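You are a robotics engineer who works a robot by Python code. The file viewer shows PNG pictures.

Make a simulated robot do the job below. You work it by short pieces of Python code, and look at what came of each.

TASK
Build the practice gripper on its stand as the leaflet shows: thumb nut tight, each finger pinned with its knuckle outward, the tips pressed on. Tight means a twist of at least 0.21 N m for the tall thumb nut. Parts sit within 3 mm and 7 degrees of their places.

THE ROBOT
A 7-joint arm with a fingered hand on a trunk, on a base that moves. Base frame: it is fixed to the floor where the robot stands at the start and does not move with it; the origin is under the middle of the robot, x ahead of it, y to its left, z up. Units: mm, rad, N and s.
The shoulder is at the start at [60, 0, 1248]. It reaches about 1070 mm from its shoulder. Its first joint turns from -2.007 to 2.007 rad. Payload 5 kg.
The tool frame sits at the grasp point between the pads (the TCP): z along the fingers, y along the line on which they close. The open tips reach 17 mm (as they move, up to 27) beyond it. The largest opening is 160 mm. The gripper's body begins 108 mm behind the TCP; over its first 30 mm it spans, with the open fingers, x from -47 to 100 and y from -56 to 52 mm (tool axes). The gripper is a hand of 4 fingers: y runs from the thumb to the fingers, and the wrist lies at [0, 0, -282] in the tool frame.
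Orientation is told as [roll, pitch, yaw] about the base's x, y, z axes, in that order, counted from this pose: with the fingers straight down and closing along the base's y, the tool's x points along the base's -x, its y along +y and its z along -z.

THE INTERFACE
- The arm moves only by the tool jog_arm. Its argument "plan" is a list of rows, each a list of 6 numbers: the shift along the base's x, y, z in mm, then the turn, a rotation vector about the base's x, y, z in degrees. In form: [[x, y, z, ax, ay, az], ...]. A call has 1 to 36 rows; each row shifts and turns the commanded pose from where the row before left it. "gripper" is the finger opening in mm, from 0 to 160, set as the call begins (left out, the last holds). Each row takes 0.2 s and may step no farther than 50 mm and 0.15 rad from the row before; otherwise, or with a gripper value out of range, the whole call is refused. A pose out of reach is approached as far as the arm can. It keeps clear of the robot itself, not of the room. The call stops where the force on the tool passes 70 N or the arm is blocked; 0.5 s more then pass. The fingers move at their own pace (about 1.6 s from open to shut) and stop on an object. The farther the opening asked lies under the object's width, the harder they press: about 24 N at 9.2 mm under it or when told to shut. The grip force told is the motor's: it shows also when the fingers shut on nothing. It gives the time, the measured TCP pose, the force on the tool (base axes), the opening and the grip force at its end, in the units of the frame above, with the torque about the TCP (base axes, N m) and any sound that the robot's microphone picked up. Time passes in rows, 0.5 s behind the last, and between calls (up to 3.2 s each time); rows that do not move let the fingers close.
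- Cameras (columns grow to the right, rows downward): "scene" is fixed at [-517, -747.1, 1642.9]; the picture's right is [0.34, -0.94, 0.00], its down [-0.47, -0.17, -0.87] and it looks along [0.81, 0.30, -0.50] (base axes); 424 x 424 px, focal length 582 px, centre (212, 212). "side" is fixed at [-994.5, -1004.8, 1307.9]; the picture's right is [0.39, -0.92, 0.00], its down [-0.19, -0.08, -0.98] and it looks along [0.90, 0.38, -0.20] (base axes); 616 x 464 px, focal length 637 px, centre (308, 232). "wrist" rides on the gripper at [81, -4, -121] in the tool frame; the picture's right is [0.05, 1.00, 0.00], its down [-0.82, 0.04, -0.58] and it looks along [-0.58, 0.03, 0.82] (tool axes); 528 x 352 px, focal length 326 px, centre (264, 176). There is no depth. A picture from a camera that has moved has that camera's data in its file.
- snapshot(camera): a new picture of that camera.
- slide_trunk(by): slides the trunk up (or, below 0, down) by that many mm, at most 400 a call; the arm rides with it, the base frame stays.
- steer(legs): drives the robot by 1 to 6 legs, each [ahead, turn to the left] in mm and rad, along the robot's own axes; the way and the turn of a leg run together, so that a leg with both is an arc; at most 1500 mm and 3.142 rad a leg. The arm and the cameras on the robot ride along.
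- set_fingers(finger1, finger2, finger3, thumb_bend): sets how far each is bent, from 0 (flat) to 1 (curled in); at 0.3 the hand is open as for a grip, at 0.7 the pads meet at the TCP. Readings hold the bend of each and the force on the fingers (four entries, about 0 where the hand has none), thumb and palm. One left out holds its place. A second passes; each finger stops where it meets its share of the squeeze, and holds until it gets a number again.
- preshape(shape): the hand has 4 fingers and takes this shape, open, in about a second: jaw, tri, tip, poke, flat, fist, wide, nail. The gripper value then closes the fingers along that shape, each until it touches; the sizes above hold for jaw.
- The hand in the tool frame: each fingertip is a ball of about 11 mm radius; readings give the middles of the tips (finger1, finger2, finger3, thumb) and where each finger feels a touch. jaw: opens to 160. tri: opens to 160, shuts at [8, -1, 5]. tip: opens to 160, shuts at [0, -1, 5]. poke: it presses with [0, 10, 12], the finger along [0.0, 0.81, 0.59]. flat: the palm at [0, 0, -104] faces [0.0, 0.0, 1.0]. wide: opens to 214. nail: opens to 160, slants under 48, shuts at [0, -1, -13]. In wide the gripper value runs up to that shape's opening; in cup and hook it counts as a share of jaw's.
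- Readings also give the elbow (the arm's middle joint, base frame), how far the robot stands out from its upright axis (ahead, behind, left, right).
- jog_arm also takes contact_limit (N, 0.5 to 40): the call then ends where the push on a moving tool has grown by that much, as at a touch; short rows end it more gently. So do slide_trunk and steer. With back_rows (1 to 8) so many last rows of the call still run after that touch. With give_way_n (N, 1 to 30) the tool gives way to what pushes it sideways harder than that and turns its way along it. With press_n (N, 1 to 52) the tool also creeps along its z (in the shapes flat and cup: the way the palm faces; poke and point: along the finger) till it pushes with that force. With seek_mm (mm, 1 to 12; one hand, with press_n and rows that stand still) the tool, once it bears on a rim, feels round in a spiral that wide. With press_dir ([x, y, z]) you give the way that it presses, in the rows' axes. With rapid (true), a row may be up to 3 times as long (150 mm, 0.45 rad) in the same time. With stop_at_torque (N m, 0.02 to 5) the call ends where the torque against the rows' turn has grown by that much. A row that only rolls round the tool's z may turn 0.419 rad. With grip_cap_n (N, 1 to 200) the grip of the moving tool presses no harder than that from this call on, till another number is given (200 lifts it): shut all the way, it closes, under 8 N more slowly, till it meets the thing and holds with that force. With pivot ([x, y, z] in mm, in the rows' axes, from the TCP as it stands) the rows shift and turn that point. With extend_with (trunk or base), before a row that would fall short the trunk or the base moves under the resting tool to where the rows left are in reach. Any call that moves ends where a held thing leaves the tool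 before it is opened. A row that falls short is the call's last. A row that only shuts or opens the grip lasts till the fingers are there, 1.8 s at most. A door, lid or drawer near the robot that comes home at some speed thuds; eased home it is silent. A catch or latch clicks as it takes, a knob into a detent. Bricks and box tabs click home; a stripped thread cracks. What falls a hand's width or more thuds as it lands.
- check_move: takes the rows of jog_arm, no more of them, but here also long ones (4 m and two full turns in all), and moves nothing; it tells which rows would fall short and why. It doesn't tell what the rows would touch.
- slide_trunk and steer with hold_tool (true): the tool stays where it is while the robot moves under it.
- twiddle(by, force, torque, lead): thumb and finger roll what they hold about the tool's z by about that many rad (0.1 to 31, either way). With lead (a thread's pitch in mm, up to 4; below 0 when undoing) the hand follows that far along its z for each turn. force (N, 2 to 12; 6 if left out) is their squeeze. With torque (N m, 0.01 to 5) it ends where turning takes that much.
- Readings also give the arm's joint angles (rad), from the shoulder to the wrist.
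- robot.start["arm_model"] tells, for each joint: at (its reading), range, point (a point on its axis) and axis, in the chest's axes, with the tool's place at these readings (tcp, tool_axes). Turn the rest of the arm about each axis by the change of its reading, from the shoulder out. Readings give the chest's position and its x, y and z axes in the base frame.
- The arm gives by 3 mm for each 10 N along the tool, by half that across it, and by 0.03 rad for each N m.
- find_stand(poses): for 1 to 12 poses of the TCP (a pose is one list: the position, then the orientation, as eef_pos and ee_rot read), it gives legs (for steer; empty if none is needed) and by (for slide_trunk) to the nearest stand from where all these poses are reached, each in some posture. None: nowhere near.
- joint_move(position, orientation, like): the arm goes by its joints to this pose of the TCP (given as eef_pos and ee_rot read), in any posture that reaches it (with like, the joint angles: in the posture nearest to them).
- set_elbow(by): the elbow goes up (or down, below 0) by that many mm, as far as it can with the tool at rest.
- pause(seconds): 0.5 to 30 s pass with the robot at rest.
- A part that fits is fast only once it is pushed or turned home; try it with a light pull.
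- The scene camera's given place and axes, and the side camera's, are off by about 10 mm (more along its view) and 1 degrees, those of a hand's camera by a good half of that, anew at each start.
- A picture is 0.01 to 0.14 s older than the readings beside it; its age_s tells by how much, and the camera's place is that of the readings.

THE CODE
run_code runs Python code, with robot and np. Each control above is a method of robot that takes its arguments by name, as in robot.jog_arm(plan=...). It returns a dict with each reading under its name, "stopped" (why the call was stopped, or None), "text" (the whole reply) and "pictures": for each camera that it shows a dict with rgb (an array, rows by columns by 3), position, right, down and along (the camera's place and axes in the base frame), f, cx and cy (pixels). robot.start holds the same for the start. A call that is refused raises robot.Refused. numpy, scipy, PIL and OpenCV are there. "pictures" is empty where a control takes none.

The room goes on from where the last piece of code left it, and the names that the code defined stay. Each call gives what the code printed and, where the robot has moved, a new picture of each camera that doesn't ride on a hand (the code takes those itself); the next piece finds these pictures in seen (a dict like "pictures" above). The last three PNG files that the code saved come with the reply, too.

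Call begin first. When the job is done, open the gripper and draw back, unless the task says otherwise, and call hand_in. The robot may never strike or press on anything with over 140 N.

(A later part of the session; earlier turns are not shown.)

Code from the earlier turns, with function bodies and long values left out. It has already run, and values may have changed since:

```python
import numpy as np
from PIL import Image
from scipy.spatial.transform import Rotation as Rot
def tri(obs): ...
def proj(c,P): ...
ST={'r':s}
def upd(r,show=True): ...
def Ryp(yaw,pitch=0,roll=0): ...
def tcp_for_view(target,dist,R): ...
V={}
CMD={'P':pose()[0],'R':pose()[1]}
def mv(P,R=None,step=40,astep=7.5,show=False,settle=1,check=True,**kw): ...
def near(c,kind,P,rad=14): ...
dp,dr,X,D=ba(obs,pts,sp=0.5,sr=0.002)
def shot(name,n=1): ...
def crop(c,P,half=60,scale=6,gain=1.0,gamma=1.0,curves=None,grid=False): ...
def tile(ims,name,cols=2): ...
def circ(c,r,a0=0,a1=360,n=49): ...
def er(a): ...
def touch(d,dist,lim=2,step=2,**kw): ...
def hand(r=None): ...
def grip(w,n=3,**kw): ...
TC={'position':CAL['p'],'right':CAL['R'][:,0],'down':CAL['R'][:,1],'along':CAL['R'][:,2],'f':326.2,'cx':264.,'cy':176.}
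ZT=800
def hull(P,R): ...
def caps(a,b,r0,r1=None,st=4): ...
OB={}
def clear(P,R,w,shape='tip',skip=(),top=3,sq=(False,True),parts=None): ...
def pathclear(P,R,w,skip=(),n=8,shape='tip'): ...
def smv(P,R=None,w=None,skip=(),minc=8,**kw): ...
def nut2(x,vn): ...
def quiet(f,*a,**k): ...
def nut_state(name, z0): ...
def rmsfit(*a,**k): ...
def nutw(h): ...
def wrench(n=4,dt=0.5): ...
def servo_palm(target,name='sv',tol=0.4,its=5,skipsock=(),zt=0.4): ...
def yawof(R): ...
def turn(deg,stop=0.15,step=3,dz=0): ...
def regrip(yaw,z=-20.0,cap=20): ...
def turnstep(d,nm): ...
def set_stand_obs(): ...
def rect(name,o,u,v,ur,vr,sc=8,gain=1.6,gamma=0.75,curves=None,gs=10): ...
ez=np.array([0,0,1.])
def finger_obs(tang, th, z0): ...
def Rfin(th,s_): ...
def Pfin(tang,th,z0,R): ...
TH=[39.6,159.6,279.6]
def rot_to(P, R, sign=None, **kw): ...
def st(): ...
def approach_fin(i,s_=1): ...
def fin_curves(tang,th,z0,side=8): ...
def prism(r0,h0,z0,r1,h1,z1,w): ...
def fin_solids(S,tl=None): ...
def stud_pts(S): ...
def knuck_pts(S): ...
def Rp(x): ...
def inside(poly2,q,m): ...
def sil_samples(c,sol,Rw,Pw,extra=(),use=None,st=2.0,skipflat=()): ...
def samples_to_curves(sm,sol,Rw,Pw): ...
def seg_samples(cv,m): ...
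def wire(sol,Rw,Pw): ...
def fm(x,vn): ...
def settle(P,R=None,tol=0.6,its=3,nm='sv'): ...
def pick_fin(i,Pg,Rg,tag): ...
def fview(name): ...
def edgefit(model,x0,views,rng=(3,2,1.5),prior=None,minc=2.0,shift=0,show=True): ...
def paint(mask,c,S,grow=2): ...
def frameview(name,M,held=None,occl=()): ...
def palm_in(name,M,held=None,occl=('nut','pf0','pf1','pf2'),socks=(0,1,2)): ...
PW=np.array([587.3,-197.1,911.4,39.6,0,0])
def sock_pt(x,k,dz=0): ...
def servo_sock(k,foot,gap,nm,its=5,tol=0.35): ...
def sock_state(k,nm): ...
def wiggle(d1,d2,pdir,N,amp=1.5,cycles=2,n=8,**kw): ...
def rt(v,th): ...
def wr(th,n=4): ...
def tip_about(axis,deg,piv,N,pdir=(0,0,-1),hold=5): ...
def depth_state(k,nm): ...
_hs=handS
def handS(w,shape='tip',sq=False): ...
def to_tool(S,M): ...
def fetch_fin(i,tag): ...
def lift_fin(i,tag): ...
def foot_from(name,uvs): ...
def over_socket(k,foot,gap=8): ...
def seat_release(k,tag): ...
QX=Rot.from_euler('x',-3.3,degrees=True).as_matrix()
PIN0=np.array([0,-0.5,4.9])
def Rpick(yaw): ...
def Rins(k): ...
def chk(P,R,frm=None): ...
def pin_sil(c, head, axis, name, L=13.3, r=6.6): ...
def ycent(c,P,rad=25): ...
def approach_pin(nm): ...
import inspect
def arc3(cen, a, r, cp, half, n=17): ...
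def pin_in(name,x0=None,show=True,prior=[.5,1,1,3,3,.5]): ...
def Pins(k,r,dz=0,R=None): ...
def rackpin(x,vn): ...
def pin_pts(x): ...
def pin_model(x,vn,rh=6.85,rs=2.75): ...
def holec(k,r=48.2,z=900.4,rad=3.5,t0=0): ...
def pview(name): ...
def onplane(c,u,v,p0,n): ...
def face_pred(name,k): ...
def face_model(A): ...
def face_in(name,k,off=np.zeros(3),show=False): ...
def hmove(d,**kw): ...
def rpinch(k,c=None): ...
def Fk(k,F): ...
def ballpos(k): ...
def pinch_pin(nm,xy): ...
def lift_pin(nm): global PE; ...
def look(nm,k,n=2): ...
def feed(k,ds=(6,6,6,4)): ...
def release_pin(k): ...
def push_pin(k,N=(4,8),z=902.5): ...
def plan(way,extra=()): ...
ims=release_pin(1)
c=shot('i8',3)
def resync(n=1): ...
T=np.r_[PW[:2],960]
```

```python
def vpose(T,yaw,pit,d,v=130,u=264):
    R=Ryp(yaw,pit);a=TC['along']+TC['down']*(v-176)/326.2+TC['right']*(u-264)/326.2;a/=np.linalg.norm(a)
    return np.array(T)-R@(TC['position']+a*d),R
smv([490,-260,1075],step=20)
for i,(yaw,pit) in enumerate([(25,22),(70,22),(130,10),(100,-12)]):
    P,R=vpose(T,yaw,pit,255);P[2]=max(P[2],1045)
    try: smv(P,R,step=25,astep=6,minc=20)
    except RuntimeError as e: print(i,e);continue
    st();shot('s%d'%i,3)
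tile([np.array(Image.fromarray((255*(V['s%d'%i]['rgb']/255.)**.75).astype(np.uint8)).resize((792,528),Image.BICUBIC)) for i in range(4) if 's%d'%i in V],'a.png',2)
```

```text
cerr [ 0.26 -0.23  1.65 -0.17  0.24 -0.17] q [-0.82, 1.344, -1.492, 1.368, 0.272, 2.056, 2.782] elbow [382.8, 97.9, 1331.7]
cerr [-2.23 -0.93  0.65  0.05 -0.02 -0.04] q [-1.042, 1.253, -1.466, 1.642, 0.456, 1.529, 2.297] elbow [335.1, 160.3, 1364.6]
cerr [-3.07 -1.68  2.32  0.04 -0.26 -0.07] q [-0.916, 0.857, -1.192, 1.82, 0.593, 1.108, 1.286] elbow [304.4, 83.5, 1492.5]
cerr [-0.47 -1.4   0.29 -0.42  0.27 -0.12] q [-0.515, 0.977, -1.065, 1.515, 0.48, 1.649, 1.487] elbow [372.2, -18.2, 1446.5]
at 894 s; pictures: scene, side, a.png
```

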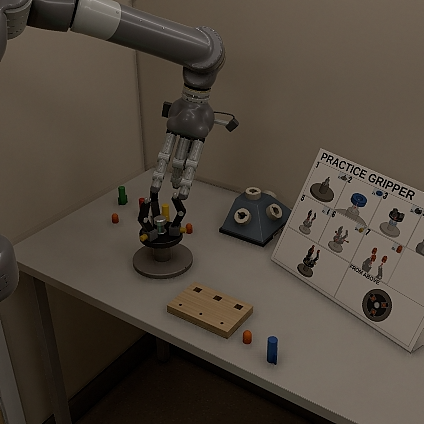

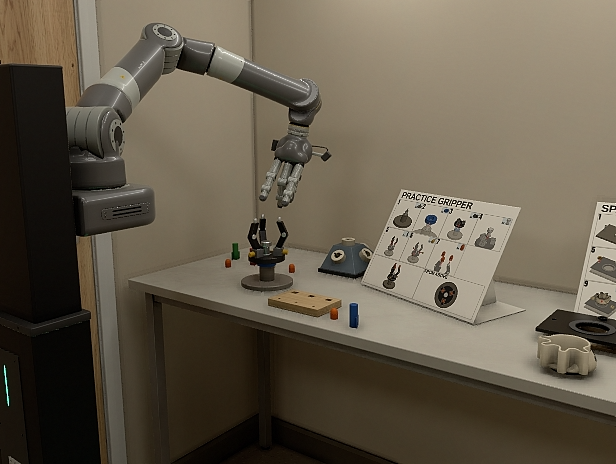

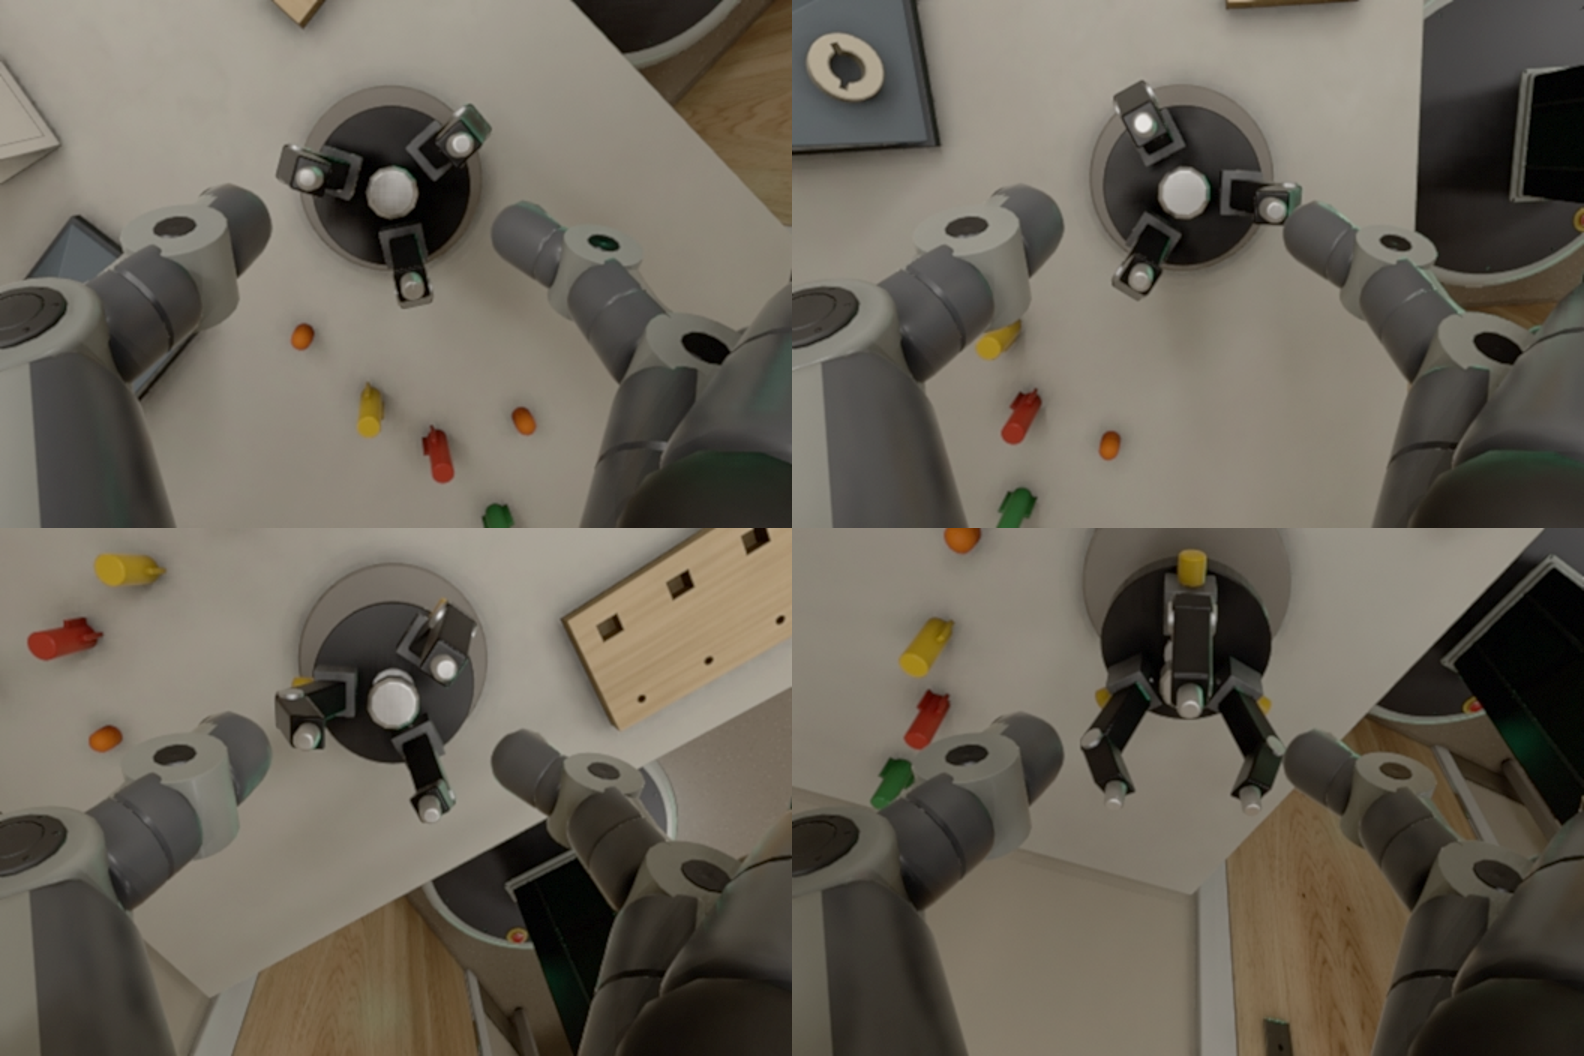

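```python
obs={2:[('s0',307,177),('s1',351,123),('s2',445,140),('s3',396,175)],1:[('s0',461,143),('s1',483,209),('s2',431,282),('s3',459,274)],0:[('s0',412,286),('s1',347,278),('s2',306,209),('s3',322,270)]}
SD={}
for k,o in obs.items():
    p,res=tri([(V[n],u/1.5,v/1.5) for n,u,v in o]);SD[k]=p;q=p-np.r_[PW[:2],0]
    print(k,p,res,q@er(TH[k]),q@er(TH[k]+90))
ims=[]
for k in range(3):
    for n in('s0','s1','s2','s3'): ims.append(crop(n,SD[k]-[0,0,4],24,8,gain=1.6,gamma=.8,curves=[circ(SD[k],4.5)]))
tile(ims,'a.png',4)
tile([crop('i0',(197,325),26,9,gain=2,gamma=.7),crop('i0',(292,325),26,9,gain=2,gamma=.7),crop('w0',(250,262),26,9,gain=2,gamma=.7),crop('w0',(205,262),26,9,gain=2,gamma=.7),crop('w0',(292,262),26,9,gain=2,gamma=.7),crop('p3a',X['tip3'],26,9,gain=2,gamma=.7)],'b.png',3)
```

```text
2 [ 594.18 -237.33  996.76] [0.26 0.88 1.28 0.93] 40.80946051177714 0.0707372495868968
1 [ 549.99 -184.36  995.14] [0.19 0.67 1.12 0.78] 39.40943316695582 1.0602395263177677
0 [ 617.52 -172.95  996.01] [0.28 0.97 0.98 0.39] 38.675042335572506 -0.654641875897573
at 894 s; pictures: a.png, b.png
```

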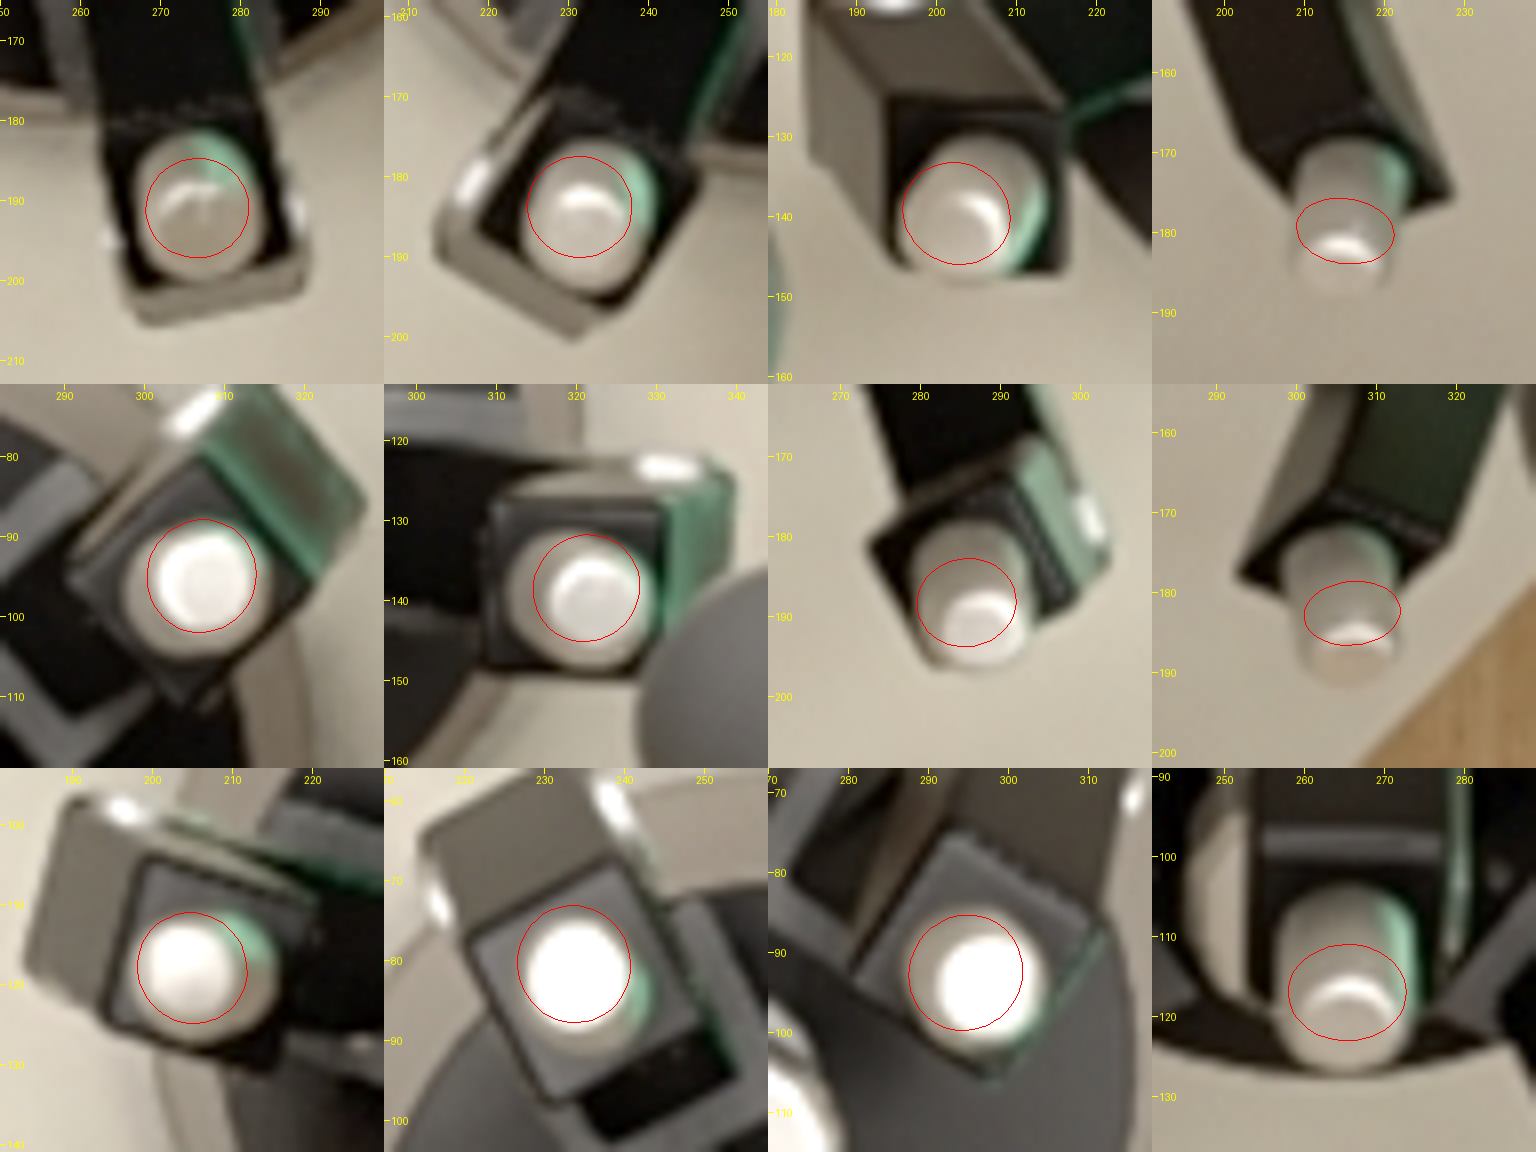

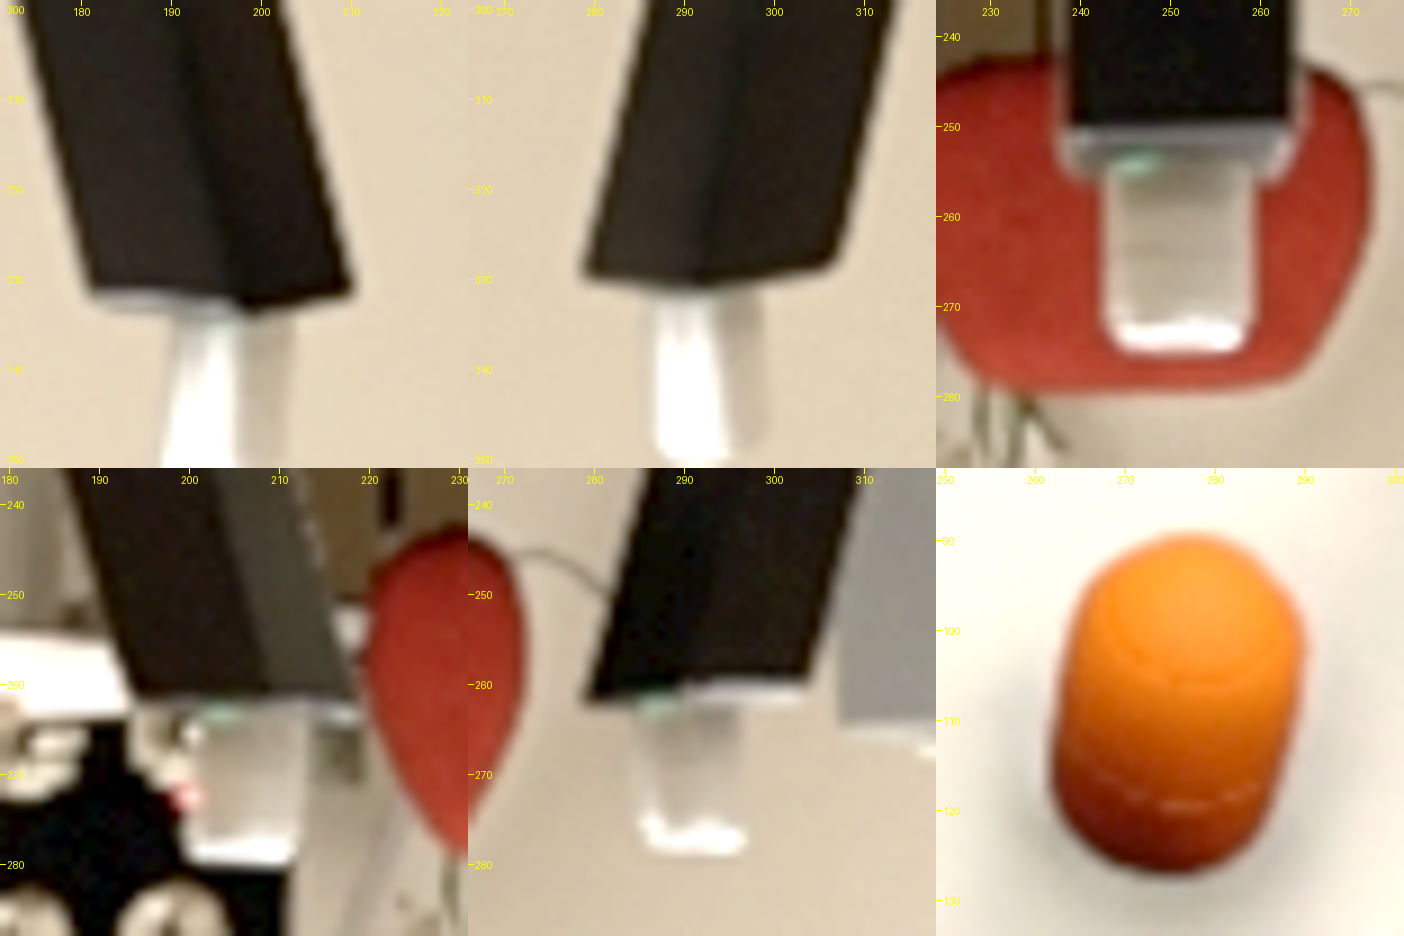

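```python
def tip_sil(cp,b,r,h1,h2,Rm=np.eye(3),n=13):
    cp=Rm.T@(cp-b);out=[]
    for part in(0,1):
        c0=np.array([0,0,h1 if part==0 else 0.]);d=c0-cp;D_=np.linalg.norm(d);d/=D_
        s=np.cross(d,ez);s/=np.linalg.norm(s);u=np.cross(s,d)
        t=np.linspace(0,np.pi,n)[:,None]+np.pi*part;N=s*np.cos(t)+u*np.sin(t)-d*(r/D_)
        A=np.array([r,r,h2 if part==0 else 1e-3]);out.append(c0+A*A*N/np.linalg.norm(A*N,axis=1)[:,None])
    W=lambda p:p@Rm.T+b
    return [(W(out[0]),1),(W(out[1]),1),(W(np.array([out[0][-1],out[1][0]])),4),(W(np.array([out[1][-1],out[0][0]])),4)]
for p in('tip1','tip2','tip3'):
    cand=[]
    for k,v in V.items():
        if k[0] in 'GHP' or 'P' not in v: continue
        u=proj(v,X[p]);d=(X[p]-v['position'])@v['along']
        if 20<u[0]<508 and 20<u[1]<332 and 0<d<400 and near(v,'o',X[p],5) is not None:
            cand.append((k,round(d),round(np.degrees(np.arcsin(-(X[p]-v['position'])[2]/np.linalg.norm(X[p]-v['position']))))))
    print(p,X[p],cand)
```

```text
tip1 [725.1   13.01 812.24] [('h_nail', 352, 60), ('r7', 377, 36), ('r8', 341, 31), ('p6', 391, 41), ('v1', 391, 38), ('n7', 395, 39), ('n8', 391, 38), ('n9', 382, 37), ('n10', 382, 37), ('n11', 384, 37), ('n12', 381, 37), ('n13', 381, 37), ('n14', 391, 36), ('n15', 372, 37), ('tq0', 383, 37), ('tq1', 385, 37), ('tq2', 385, 37), ('tq3', 385, 37), ('tq4', 388, 37), ('tq5', 390, 37), ('tq6', 391, 37), ('tq7', 393, 37), ('tq8', 393, 37), ('tq9', 394, 37), ('tq10', 393, 37), ('tq11', 393, 37), ('n16', 381, 37), ('i5', 398, 20), ('i6', 311, 23), ('i7', 334, 22), ('i8', 331, 22), ('rs', 331, 22)]
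tip2 [ 742.51 -204.46  812.13] [('b', 373, 49), ('t3', 311, 50), ('r7', 255, 52), ('r8', 221, 46), ('p0', 269, 60), ('v1', 269, 60), ('v2', 360, 47), ('n7', 274, 55), ('n8', 269, 54), ('n9', 261, 53), ('n10', 261, 53), ('n11', 261, 53), ('n12', 258, 52), ('n13', 259, 53), ('n15', 247, 54), ('tq0', 264, 52), ('tq1', 267, 51), ('tq2', 270, 51), ('tq3', 266, 52), ('tq4', 271, 52), ('tq5', 276, 51), ('tq6', 280, 51), ('tq7', 284, 50), ('tq8', 289, 50), ('tq9', 293, 50), ('tq10', 297, 49), ('tt', 333, 47), ('n16', 262, 52), ('i2', 221, 32), ('i9', 318, 49)]
tip3 [ 382.21 -482.61  811.68] [('k0', 361, 52), ('k1', 384, 48), ('k2', 389, 47), ('k3', 350, 63), ('k4', 322, 69), ('k5', 320, 60), ('k6', 295, 70), ('k7', 300, 81), ('k8', 292, 70), ('k9', 299, 76), ('n0', 330, 38), ('n1', 222, 74), ('n2', 299, 49), ('n3', 252, 51), ('n4', 218, 44), ('n5', 218, 44), ('w3', 385, 67), ('f0', 217, 42), ('f1', 391, 40), ('g2', 353, 56), ('p2a', 242, 48), ('pb', 199, 54), ('pc', 199, 54), ('pd', 199, 54), ('h', 238, 59), ('p3a', 221, 58)]
at 894 s; pictures: none, as the robot has not moved
```

```python
mt=lambda x,vn: tip_sil(V[vn]['position'],np.array(x[:3]),*x[3:6])
vs=['n4','f0','p2a','pc','p3a','n1','n0','h']
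xt=edgefit(mt,[382.2,-482.6,801,9.3,18,6],vs,rng=(3,2,1),shift=1.5)
tile([crop(v,X['tip3'],24,8,curves=[cv for cv,m in mt(xt,v)]) for v in vs],'a.png',4)
for p,vs2 in(('tip2',['i2','i9','s0','s3','n16']),('tip1',['s0','s1','s2','i8','n16'])):
    print(p,edgefit(lambda x,vn: tip_sil(V[vn]['position'],np.r_[x,xt[2]],*xt[3:6]),X[p][:2],vs2,rng=(3,2,1),shift=1.5))
def stud_model(x,vn):
    out=[]
    for k in range(3):
        c_=x[2*k:2*k+2];cp=V[vn]['position'];a=-ez
        out+=[(arc3(np.r_[c_,x[6]],a,x[8],cp,'near',13),1),(arc3(np.r_[c_,x[7]-.8],a,x[8]-.3,cp,'far',13),1)]
    return out
xs=edgefit(stud_model,np.r_[SD[0][:2],SD[1][:2],SD[2][:2],985,998,5.3],['s0','s1','s2','s3','w2'],rng=(3,2,1),shift=2)
for k in range(3): q=xs[2*k:2*k+2]-PW[:2];print(k,q@er(TH[k])[:2],q@er(TH[k]+90)[:2])
```

```text
fit [ 382.25 -482.7   801.53    9.15   15.25   11.22] rms px 0.15 n 270 shifts [ 0.53 -0.87  0.7   0.59 -1.1   0.54 -0.15  0.08  0.12  0.17  0.25  0.31  0.29 -0.12  0.08 -0.06]
fit [ 741.66 -204.53] rms px 0.15 n 148 shifts [ 1.33  0.94  0.63 -0.46 -0.13  0.83 -0.17  0.99  1.08  0.01]
tip2 [ 741.66 -204.53]
fit [725.33  11.03] rms px 0.18 n 170 shifts [ 0.31  0.07  1.72  1.49  1.85  1.09 -0.23 -0.28  1.34 -0.17]
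tip1 [725.33  11.03]
fit [ 618.02 -173.93  552.61 -185.24  595.39 -236.73  991.48 1005.05    5.07] rms px 0.39 n 284 shifts [ 1.76 -0.97  2.53  1.26  2.02  0.7   1.21 -5.35  2.59 -1.95]
0 38.439469407284044 -1.7315629350137633
1 36.646652954382645 0.9731517039162878
2 40.4214101693725 1.3647739540078132
at 894 s; pictures: a.png
```

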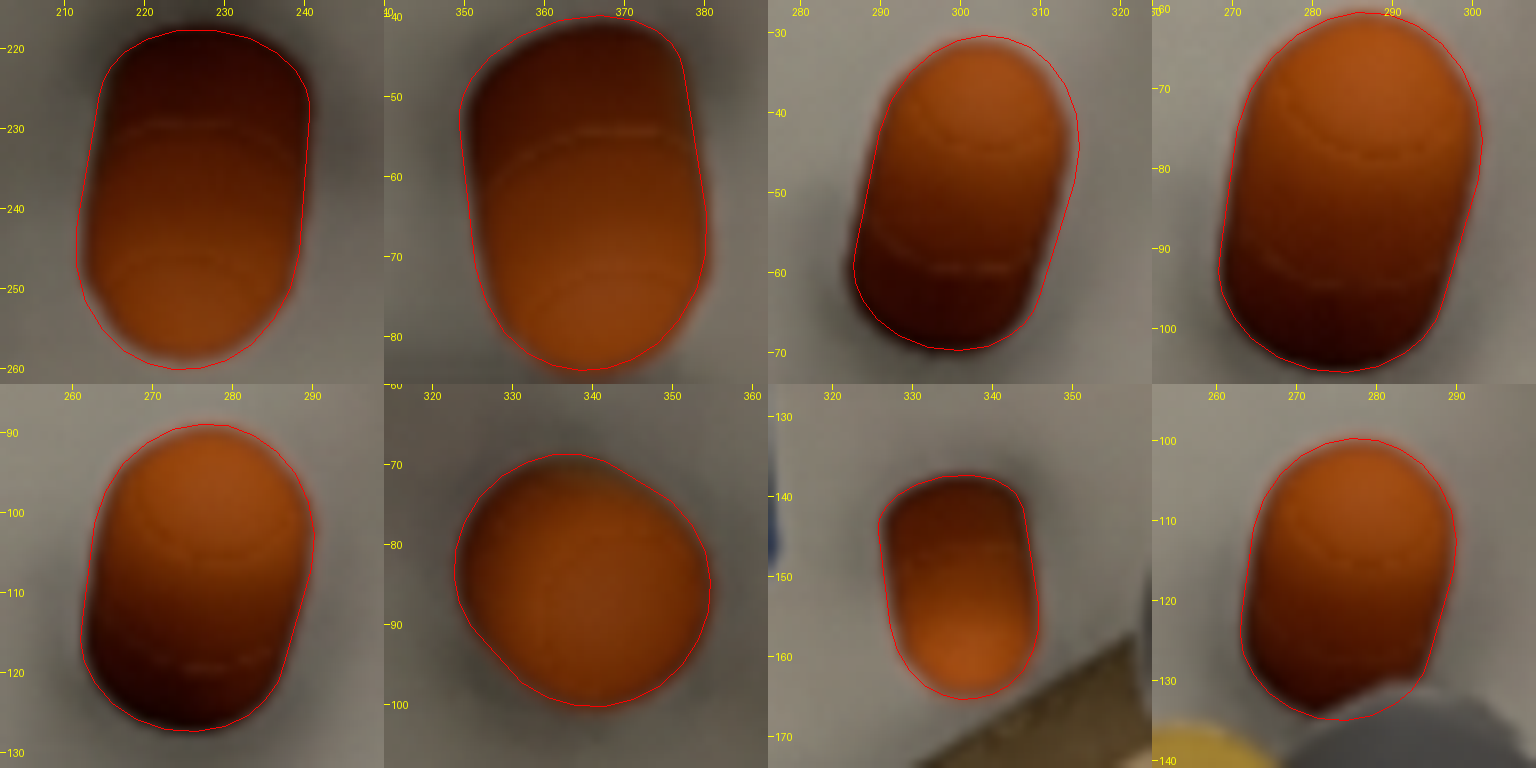

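```python
obs={0:[('s0',275,193.5),('s1',231.5,187),('s2',203.5,143),('s3',215,184.5),('w0',250.9,274.5)],1:[('s0',307.3,96),('s1',322.3,140),('s2',287.5,192),('s3',306.7,188.3),('w0',205.6,279.7)],2:[('s0',203.5,117.8),('s1',233.8,81.5),('s2',297.5,94.5),('s3',265.6,121),('w0',291.7,278.3)]}
for k,o in obs.items():
    p,res=tri([(V[n],u,v) for n,u,v in o]);SD[k]=p;q=p-np.r_[PW[:2],0]
    print(k,p,res,q@er(TH[k]),q@er(TH[k]+90))
for k,uv in((0,(250.9,253.5)),(1,(206.3,263.3)),(2,(290.7,261.3))):
    n_=V['w0']['position']-SD[k];n_[2]=0;print(k,onplane(V['w0'],*uv,SD[k],n_), onplane(V['w0'],*obs[k][-1][1:],SD[k],n_))
X['tip1']=np.array([725.3,11.5,812]);X['tip2']=np.array([741.8,-204.5,812]);X['tip3']=np.array([382.25,-482.7,812])
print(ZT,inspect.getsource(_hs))
for k in range(3): print(OB['pf%d'%k][-3:])
```

```text
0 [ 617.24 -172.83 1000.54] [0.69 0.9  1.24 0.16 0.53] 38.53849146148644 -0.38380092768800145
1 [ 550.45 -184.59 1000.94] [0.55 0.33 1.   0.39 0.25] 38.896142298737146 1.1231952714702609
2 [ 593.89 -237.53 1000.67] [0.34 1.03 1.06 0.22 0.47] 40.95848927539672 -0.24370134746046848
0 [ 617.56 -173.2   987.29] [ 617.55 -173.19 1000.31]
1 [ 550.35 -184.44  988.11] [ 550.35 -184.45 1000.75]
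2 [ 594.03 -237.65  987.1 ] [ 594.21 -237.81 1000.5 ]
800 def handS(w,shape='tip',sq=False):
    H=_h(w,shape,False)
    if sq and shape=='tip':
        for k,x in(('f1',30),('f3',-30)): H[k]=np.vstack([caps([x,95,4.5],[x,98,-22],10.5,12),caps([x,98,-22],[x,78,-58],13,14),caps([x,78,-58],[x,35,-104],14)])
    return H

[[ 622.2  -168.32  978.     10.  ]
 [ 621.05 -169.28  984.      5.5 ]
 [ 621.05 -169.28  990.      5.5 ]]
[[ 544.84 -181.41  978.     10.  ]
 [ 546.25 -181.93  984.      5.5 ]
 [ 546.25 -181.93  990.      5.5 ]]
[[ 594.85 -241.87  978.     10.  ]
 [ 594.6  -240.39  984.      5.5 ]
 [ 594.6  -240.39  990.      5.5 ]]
at 894 s; pictures: none, as the robot has not moved
```

```python
for k in range(3):
    O=OB['pf%d'%k];O=O[O[:,2]<975]
    OB['pf%d'%k]=np.vstack([O,caps(np.r_[PW[:2],0]+er(TH[k])*55+ez*960,np.r_[SD[k][:2],981],10),caps(np.r_[SD[k][:2],988],np.r_[SD[k][:2],996],5.5)])
for p in('tip1','tip2','tip3'): OB[p]=caps(np.r_[X[p][:2],808],np.r_[X[p][:2],819],9.2)
def Rt(yaw): return Ryp(yaw,0)@QX
for p in('tip2','tip1','tip3'):
    print(p)
    for yaw in range(0,240,20):
        R=Rt(yaw);P=np.r_[X[p][:2],817.5]-R@PIN0
        cl=[q for q in clear(P,R,36,skip=(p,),top=14) if q[2]!='table'][:2];h=hull(P,R)
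        print('  ',yaw,cl,h['back'],h['left'],h['leaf'])
print(clear(P,R,36,skip=(p,),top=5))
```

```text
tip2
   0 [(-7.8, 'f3', 'yel'), (11.7, 'f3', 'red')] 188 234 114
   20 [(14.0, 'f3', 'yel'), (30.2, 'th', 'pyr')] 166 237 128
   40 [(5.6, 'f1', 'base'), (13.5, 'f1', 'pp0')] 150 258 141
   60 [(-6.5, 'f1', 'disc'), (-0.9, 'f1', 'base')] 148 293 128
   80 [(-6.5, 'f1', 'disc'), (-4.7, 'f1', 'base')] 154 308 128
   100 [(-9.3, 'f3', 'disc'), (-8.8, 'f3', 'base')] 147 286 143
   120 [(-1.4, 'f3', 'disc'), (-0.3, 'f3', 'base')] 155 264 111
   140 [(9.7, 'th', 'yel'), (12.4, 'f3', 'base')] 158 255 95
   160 [(-0.2, 'th', 'yel'), (28.2, 'f1', 'pyr')] 158 260 112
   180 [(2.0, 'f1', 'pyr'), (10.0, 'th', 'yel')] 160 256 95
   200 [(-16.4, 'f1', 'pyr'), (16.7, 'f3', 'pyr')] 153 256 114
   220 [(-6.5, 'f3', 'pyr'), (4.9, 'f1', 'pyr')] 131 270 148
tip1
   0 [(29.6, 'th', 'red'), (57.3, 'th', 'yel')] 257 29 288
   20 [(10.3, 'th', 'red'), (51.3, 'th', 'yel')] 235 32 302
   40 [(-2.1, 'th', 'red'), (59.1, 'th', 'yel')] 218 52 296
   60 [(5.5, 'th', 'red'), (53.5, 'th', 'green')] 217 87 300
   80 [(24.0, 'th', 'red'), (32.8, 'th', 'green')] 223 102 302
   100 [(19.9, 'th', 'green'), (42.7, 'th', 'red')] 216 80 288
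   120 [(23.2, 'th', 'green'), (54.1, 'f1', 'base')] 223 58 267
   140 [(40.1, 'th', 'green'), (50.1, 'f1', 'base')] 226 49 269
   160 [(38.2, 'f1', 'yel'), (43.2, 'f1', 'red')] 227 55 267
   180 [(-1.4, 'f1', 'yel'), (17.7, 'f1', 'red')] 228 51 269
   200 [(-4.3, 'f1', 'red'), (11.7, 'f3', 'yel')] 222 51 288
   220 [(3.0, 'f3', 'yel'), (5.8, 'f1', 'red')] 200 65 321
tip3
   0 [(-3.5, 'f3', 'board'), (-2.7, 'f2', 'board')] 469 591 142
   20 [(1.6, 'f2', 'board'), (5.0, 'f3', 'board')] 447 595 126
   40 [(10.3, 'f2', 'board'), (32.9, 'f3', 'board')] 431 615 124
   60 [(20.0, 'f2', 'board'), (29.3, 'th', 'board')] 429 650 132
   80 [(19.1, 'th', 'board'), (29.3, 'f2', 'board')] 436 665 123
   100 [(9.2, 'th', 'board'), (26.7, 'f1', 'blue')] 428 643 128
   120 [(1.1, 'th', 'board'), (7.5, 'f1', 'blue')] 436 621 148
   140 [(-4.2, 'th', 'board'), (1.0, 'f2', 'blue')] 439 612 178
   160 [(-6.6, 'th', 'board'), (1.1, 'f2', 'blue')] 439 618 169
   180 [(-6.1, 'th', 'board'), (7.8, 'f3', 'blue')] 441 614 132
   200 [(-1.5, 'th', 'board'), (27.0, 'f3', 'blue')] 434 614 109
   220 [(7.8, 'th', 'board'), (40.3, 'f2', 'board')] 412 628 102
[(4.2, 'th', 'table'), (7.6, 'f2', 'table'), (7.8, 'th', 'board'), (12.9, 'f1', 'table'), (12.9, 'f3', 'table')]
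at 894 s; pictures: none, as the robot has not moved
```

```python
p='tip2'
for yaw in list(range(15,50,5))+list(range(240,360,15)):
    R=Rt(yaw);P=np.r_[X[p][:2],817.5]-R@PIN0
    cl=[q for q in clear(P,R,30,skip=(p,),top=14) if q[2]!='table'][:3];h=hull(P,R)
    print('  ',yaw,cl,h['back'],h['left'],h['leaf'])
for p,yaw in(('tip2',28),('tip1',145),('tip3',70)):
    R=Rt(yaw);P=np.r_[X[p][:2],817.5]-R@PIN0
    print(p,plan([(P+[0,0,240],R),(P,R)]))
```

```text
15 [(7.3, 'f3', 'yel'), (29.8, 'f3', 'red'), (30.4, 'f2', 'yel')] 172 235 123
   20 [(14.0, 'f3', 'yel'), (31.1, 'th', 'pyr'), (34.0, 'cam', 'pf2')] 166 237 128
   25 [(20.7, 'f3', 'yel'), (26.7, 'f1', 'base'), (28.9, 'th', 'pyr')] 161 241 133
   30 [(18.8, 'f1', 'base'), (24.0, 'f1', 'pp0'), (27.4, 'f3', 'yel')] 156 246 140
   35 [(11.5, 'f1', 'base'), (18.3, 'f1', 'pp0'), (25.8, 'f1', 'disc')] 153 251 146
   40 [(5.6, 'f1', 'base'), (13.5, 'f1', 'pp0'), (18.2, 'f1', 'disc')] 150 258 141
   45 [(0.8, 'f1', 'base'), (10.2, 'f1', 'pp0'), (10.8, 'f1', 'disc')] 148 265 131
   240 [(-6.0, 'f3', 'pyr'), (31.1, 'th', 'disc'), (36.3, 'f2', 'pyr')] 126 264 174
   255 [(9.6, 'f3', 'pyr'), (22.1, 'th', 'disc'), (34.7, 'th', 'base')] 134 268 176
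   270 [(19.8, 'th', 'disc'), (32.3, 'f3', 'pyr'), (33.8, 'th', 'base')] 127 267 152
   285 [(24.7, 'th', 'disc'), (33.6, 'f1', 'yel'), (35.9, 'th', 'base')] 128 268 124
   300 [(13.5, 'f1', 'yel'), (33.9, 'f2', 'yel'), (35.7, 'th', 'disc')] 138 248 117
   315 [(-4.8, 'f1', 'yel'), (15.0, 'cam', 'pf0'), (23.0, 'f2', 'yel')] 158 236 115
   330 [(-3.8, 'f1', 'yel'), (0.8, 'cam', 'pf0'), (12.1, 'f1', 'red')] 185 234 126
   345 [(1.6, 'f3', 'yel'), (5.0, 'cam', 'pf0'), (14.5, 'f2', 'yel')] 205 241 118
tip2 every row is in reach
fingertips at the last pose, as now bent (base frame): [[655.0, -110.0, 847.0], [718.0, -165.0, 821.0], [708.0, -81.0, 847.0], [761.0, -247.0, 818.0]]
tip1 every row is in reach
fingertips at the last pose, as now bent (base frame): [[676.0, -107.0, 847.0], [696.0, -27.0, 821.0], [627.0, -74.0, 847.0], [750.0, 49.0, 818.0]]
tip3 every row is in reach
fingertips at the last pose, as now bent (base frame): [[254.0, -469.0, 847.0], [337.0, -468.0, 821.0], [274.0, -413.0, 847.0], [424.0, -500.0, 818.0]]
at 894 s; pictures: scene, side
```

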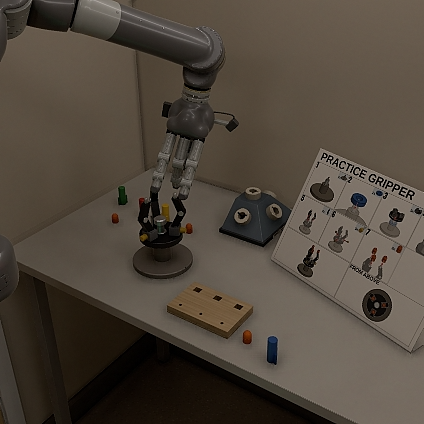

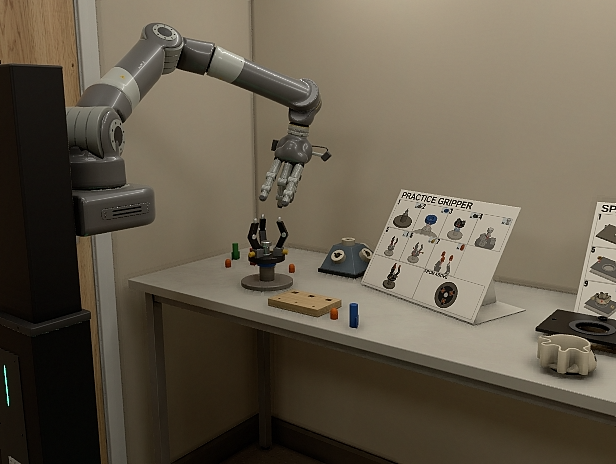

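```python
def approach_tip(nm,yaw,zhi=1070):
    R=Rt(yaw);Pg=np.r_[X[nm][:2],817.5]-R@PIN0
    smv(np.r_[CMD['P'][:2],max(zhi,CMD['P'][2])],step=25,gripper=32)
    rot_to(np.r_[Pg[:2],zhi],R,step=30,astep=6);st()
    print(pathclear(Pg+[0,0,35],R,32,(nm,),n=24))
    smv(Pg+[0,0,110],R,step=20);smv(Pg+[0,0,35],R,step=10,contact_limit=3,skip=(nm,));st()
    c=shot('ta',2);return Pg,R,c
def tipfit(name,xy0,show=True):
    x=edgefit(lambda x,vn: tip_sil(V[vn]['position'],np.r_[x,xt[2]],*xt[3:6]),xy0,[name],rng=(5,2.5,1),show=show);return x
Pg,Rg,c=approach_tip('tip2',27)
xy=tipfit('ta',X['tip2'][:2]);print(xy,X['tip2'])
tile([np.array(Image.fromarray(c['rgb']).resize((1056,704),Image.BICUBIC))],'a.png',1)
```

```text
cerr [-1.9  -1.89  0.8   0.2   0.29 -0.53] q [-0.532, 1.316, -1.401, 0.97, 0.625, 2.005, 2.911] elbow [419.4, -5.1, 1338.1]
(26.4, 'f1', 'pf0')
cerr [-1.6  -2.99  0.68  0.12  0.32 -0.36] q [-0.531, 1.662, -1.419, 0.962, 1.04, 1.751, 3.012] elbow [424.4, -1.8, 1206.6]
fit [ 743.12 -206.53] rms px 0.15 n 34 shifts 
[ 743.12 -206.53] [ 741.8 -204.5  812. ]
at 903 s; pictures: scene, side, a.png
```

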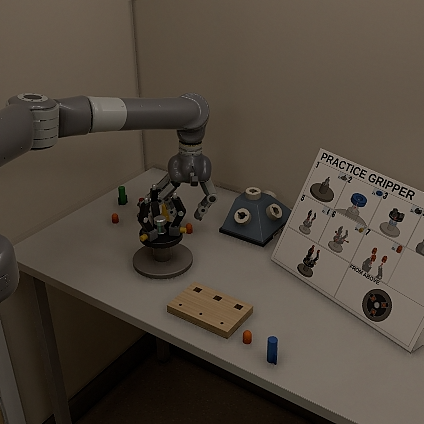

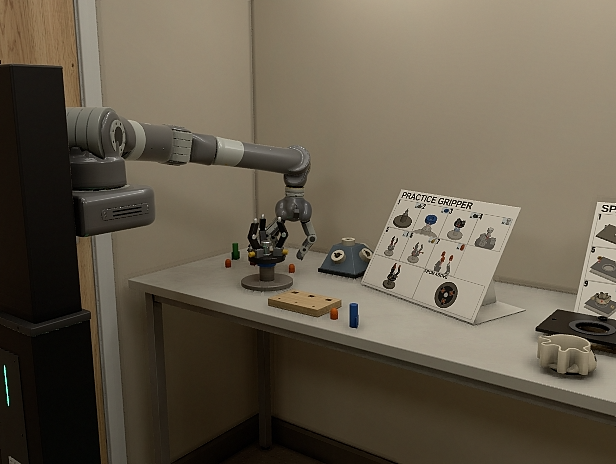

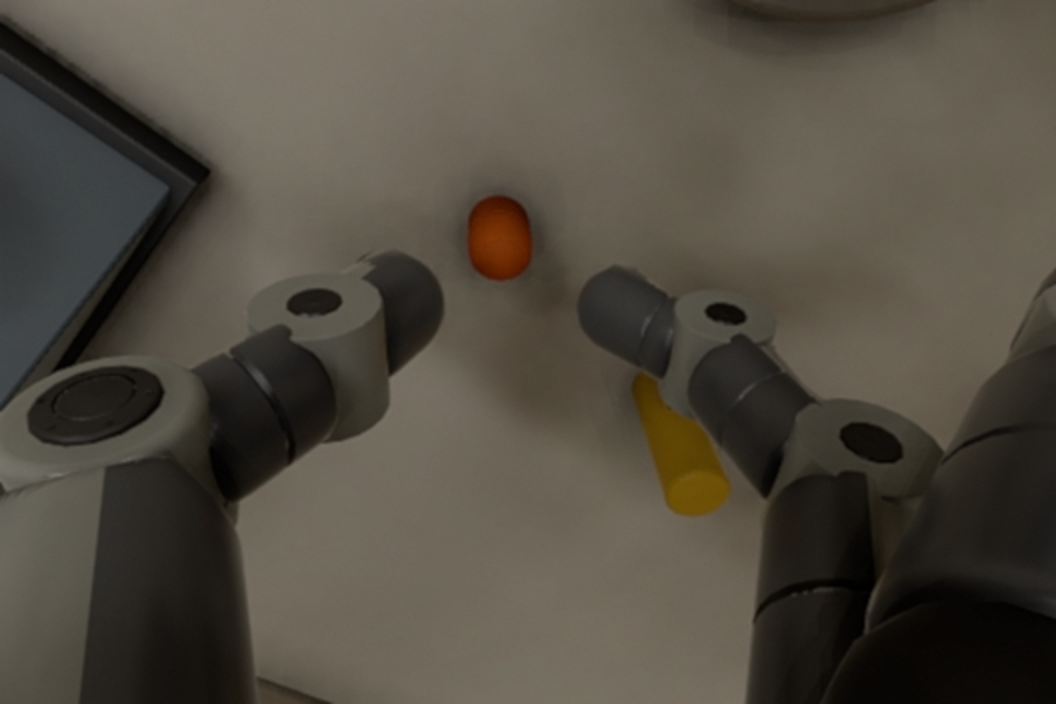

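```python
r=upd(robot.set_elbow(by=130));st()
MT=Rt(0)
def tview(name,mask=True):
    w=V[name];c={k:(MT@v if isinstance(v,np.ndarray) else v) for k,v in TC.items()};c['rgb']=w['rgb'];c['Rg']=w['R']@MT.T;V['T'+name]=c;return 'T'+name
def tip_rel(name,xy):
    # place of a standing tip relative to the pinch centre, world axes
    c=V[name];x=tipfit(name,xy,False);return x,np.r_[x,xt[2]]-(c['P']+c['R']@PIN0)
resync();mv(CMD['P'],Rt(27),check=False)
c=shot('ta',2);xy,e=tip_rel('ta',xy);print(xy,e)
mv(CMD['P']+[e[0],e[1],e[2]+22],step=6,contact_limit=3);st()
c=shot('tb',2);xy,e=tip_rel('tb',xy);print(xy,e,ST['fit'])
tile([crop(c,(255,145),50,7,gain=1.5,curves=[cv for cv,m in tip_sil(c['position'],np.r_[xy,xt[2]],*xt[3:6])])],'a.png',1)
```

```text
t 904.0 pos [740.2, -207.2, 858.4] rot [0.062, 0.004, 0.465] F [0.9, -0.2, -0.2] M [-0.01, 0.02, 0.01] w 32.2 ff 0.1 stop None
cerr [-1.5  -2.89  0.98  0.12  0.32 -0.36] q [-0.532, 1.66, -1.419, 0.963, 1.04, 1.751, 3.011] elbow [424.4, -1.8, 1206.6]
[ 743.   -205.98] [  2.36   0.93 -51.77]
cerr [-1.69  2.24  0.69 -0.23 -0.25 -0.01] q [-0.527, 1.772, -1.543, 0.929, 1.187, 1.78, 3.014] elbow [420.2, -3.0, 1174.0]
[ 741.09 -204.74] [ -0.86  -1.26 -22.3 ] (0.2, 34)
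at 906 s; pictures: scene, side, a.png
```

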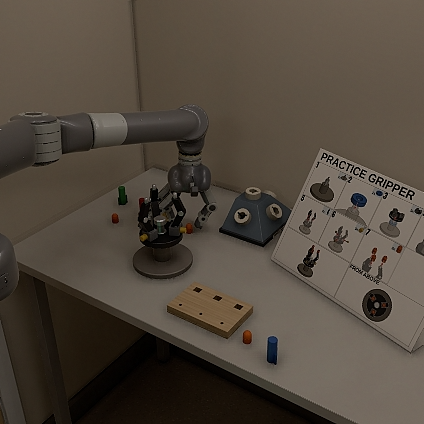

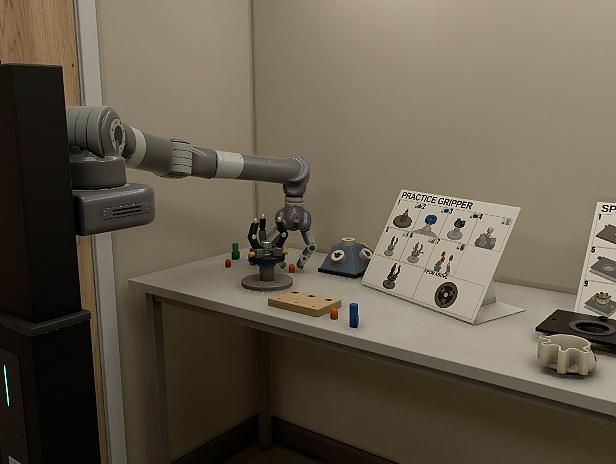

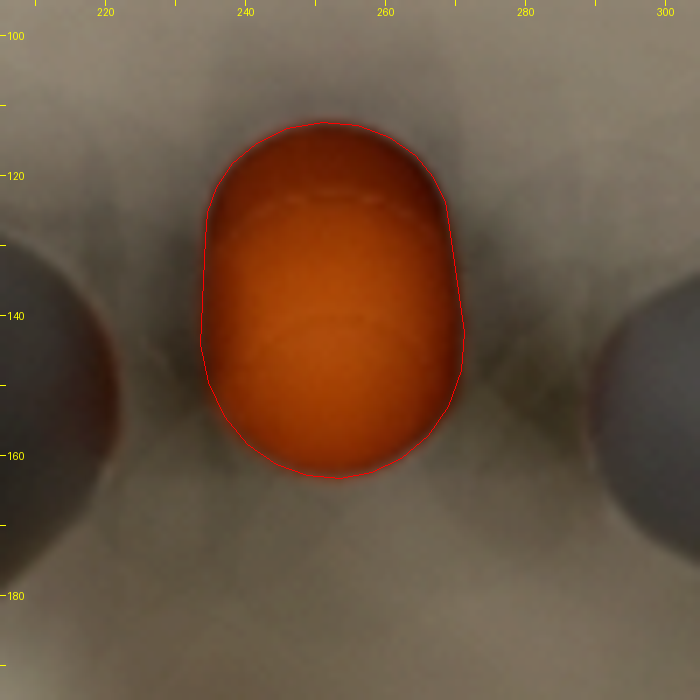

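```python
mv(CMD['P']+[e[0]*.8,e[1]*.8,-2],step=2,contact_limit=3)
r=touch([0,0,-1],9,lim=2.5,step=1);hand()
c=shot('tb',2);xy,e=tip_rel('tb',xy);print(xy,e,ST['fit'],wrench(2)[0])
tile([crop(c,(255,145),50,7,gain=1.5,curves=[cv for cv,m in tip_sil(c['position'],np.r_[xy,xt[2]],*xt[3:6])])],'a.png',1)
```

```text
t 909.4 pos [742.0, -205.7, 820.9] rot [0.052, -0.005, 0.47] F [-0.7, 0.9, 2.4] M [-0.01, -0.01, -0.02] w 31.8 ff 0.0 stop stopped in row 9: the force on the tool changed by as much as was asked; the commanded pose now lies on the row's line, as far along as the tool got
  w 31.8 ff 0.0 [0.0, 0.0, 0.0, 0.0, 1.5, 0.0] tips [[29.8, 123.5, -13.0], [0.0, 26.5, 5.7], [-29.6, 122.8, -11.9], [-0.1, -27.2, 3.9]] touch [None, None, None, [2.5, -32.0, 17.6]] sound None
[ 742.84 -204.44] [  0.63   1.19 -14.56] (0.33, 34) [-0.15  0.34  1.45]
at 910 s; pictures: scene, side, a.png
```

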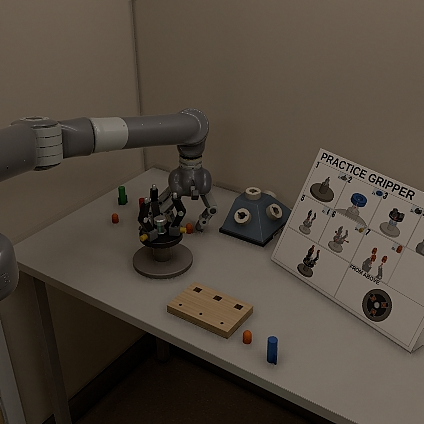

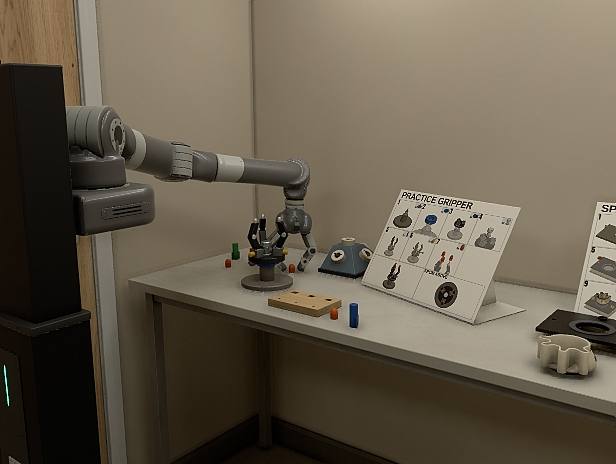

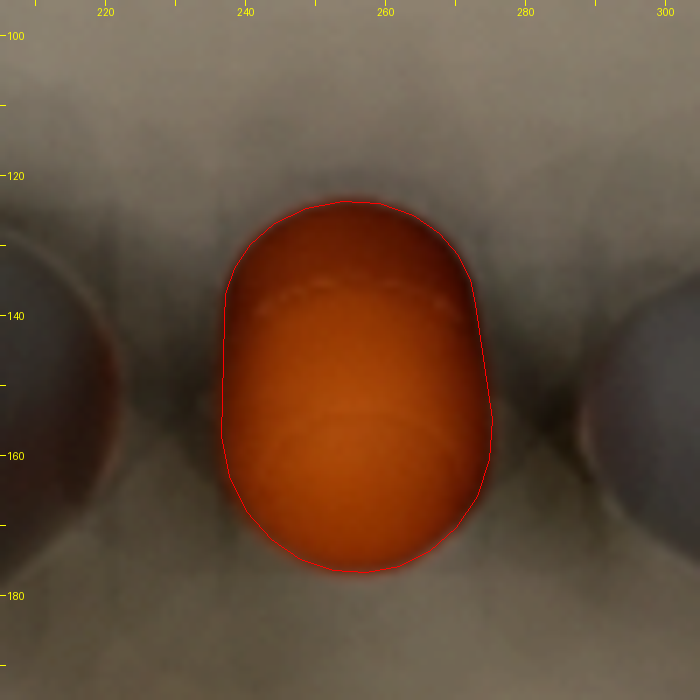

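```python
mv(CMD['P']+[.55,.6,1.5],check=False)
c=shot('tb',2);xy,e=tip_rel('tb',xy);print(xy,Rot.from_euler('z',-27,degrees=True).apply(e),wrench(2)[0])
grip(23,n=3);c=shot('tc',2);im1=crop(c,(255,150),42,6,gain=1.5)
grip(0,n=8,grip_cap_n=14);c=shot('td',2);im2=crop(c,(255,150),42,6,gain=1.5)
print(wrench(2));tile([im1,im2],'a.png')
```

```text
[ 742.71 -205.72] [ -0.37  -0.1  -15.78] [-0.07 -0.05 -0.24]
t 913.5 pos [742.5, -205.4, 822.6] rot [0.052, -0.002, 0.472] F [-0.5, 0.3, -0.1] M [-0.03, 0.0, 0.01] w 23.0 ff 0.0 stop None
  w 23.0 ff 0.0 [0.0, 0.0, 0.0, 0.1, 0.0, 0.0] tips [[29.2, 124.7, -15.2], [0.4, 23.4, 5.2], [-29.6, 122.8, -11.9], [-0.1, -24.0, 3.7]] touch None sound None
t 915.9 pos [742.5, -205.4, 822.6] rot [0.052, -0.002, 0.472] F [-0.4, -0.5, 0.0] M [-0.01, -0.01, -0.01] w 12.9 ff 14.1 stop None
  w 12.9 ff 14.1 [0.0, 13.3, 0.1, 0.0, 13.3, 0.0] tips [[30.1, 96.5, 4.0], [-0.1, 17.1, 6.4], [-30.5, 101.7, 1.9], [0.0, -18.2, 4.4]] touch [None, [0.0, 9.2, 6.0], None, [0.5, -7.5, 5.3]] sound None
(array([-0.05,  0.04, -0.18]), array([-0.05,  0.01,  0.01]))
at 917 s; pictures: scene, side, a.png
```

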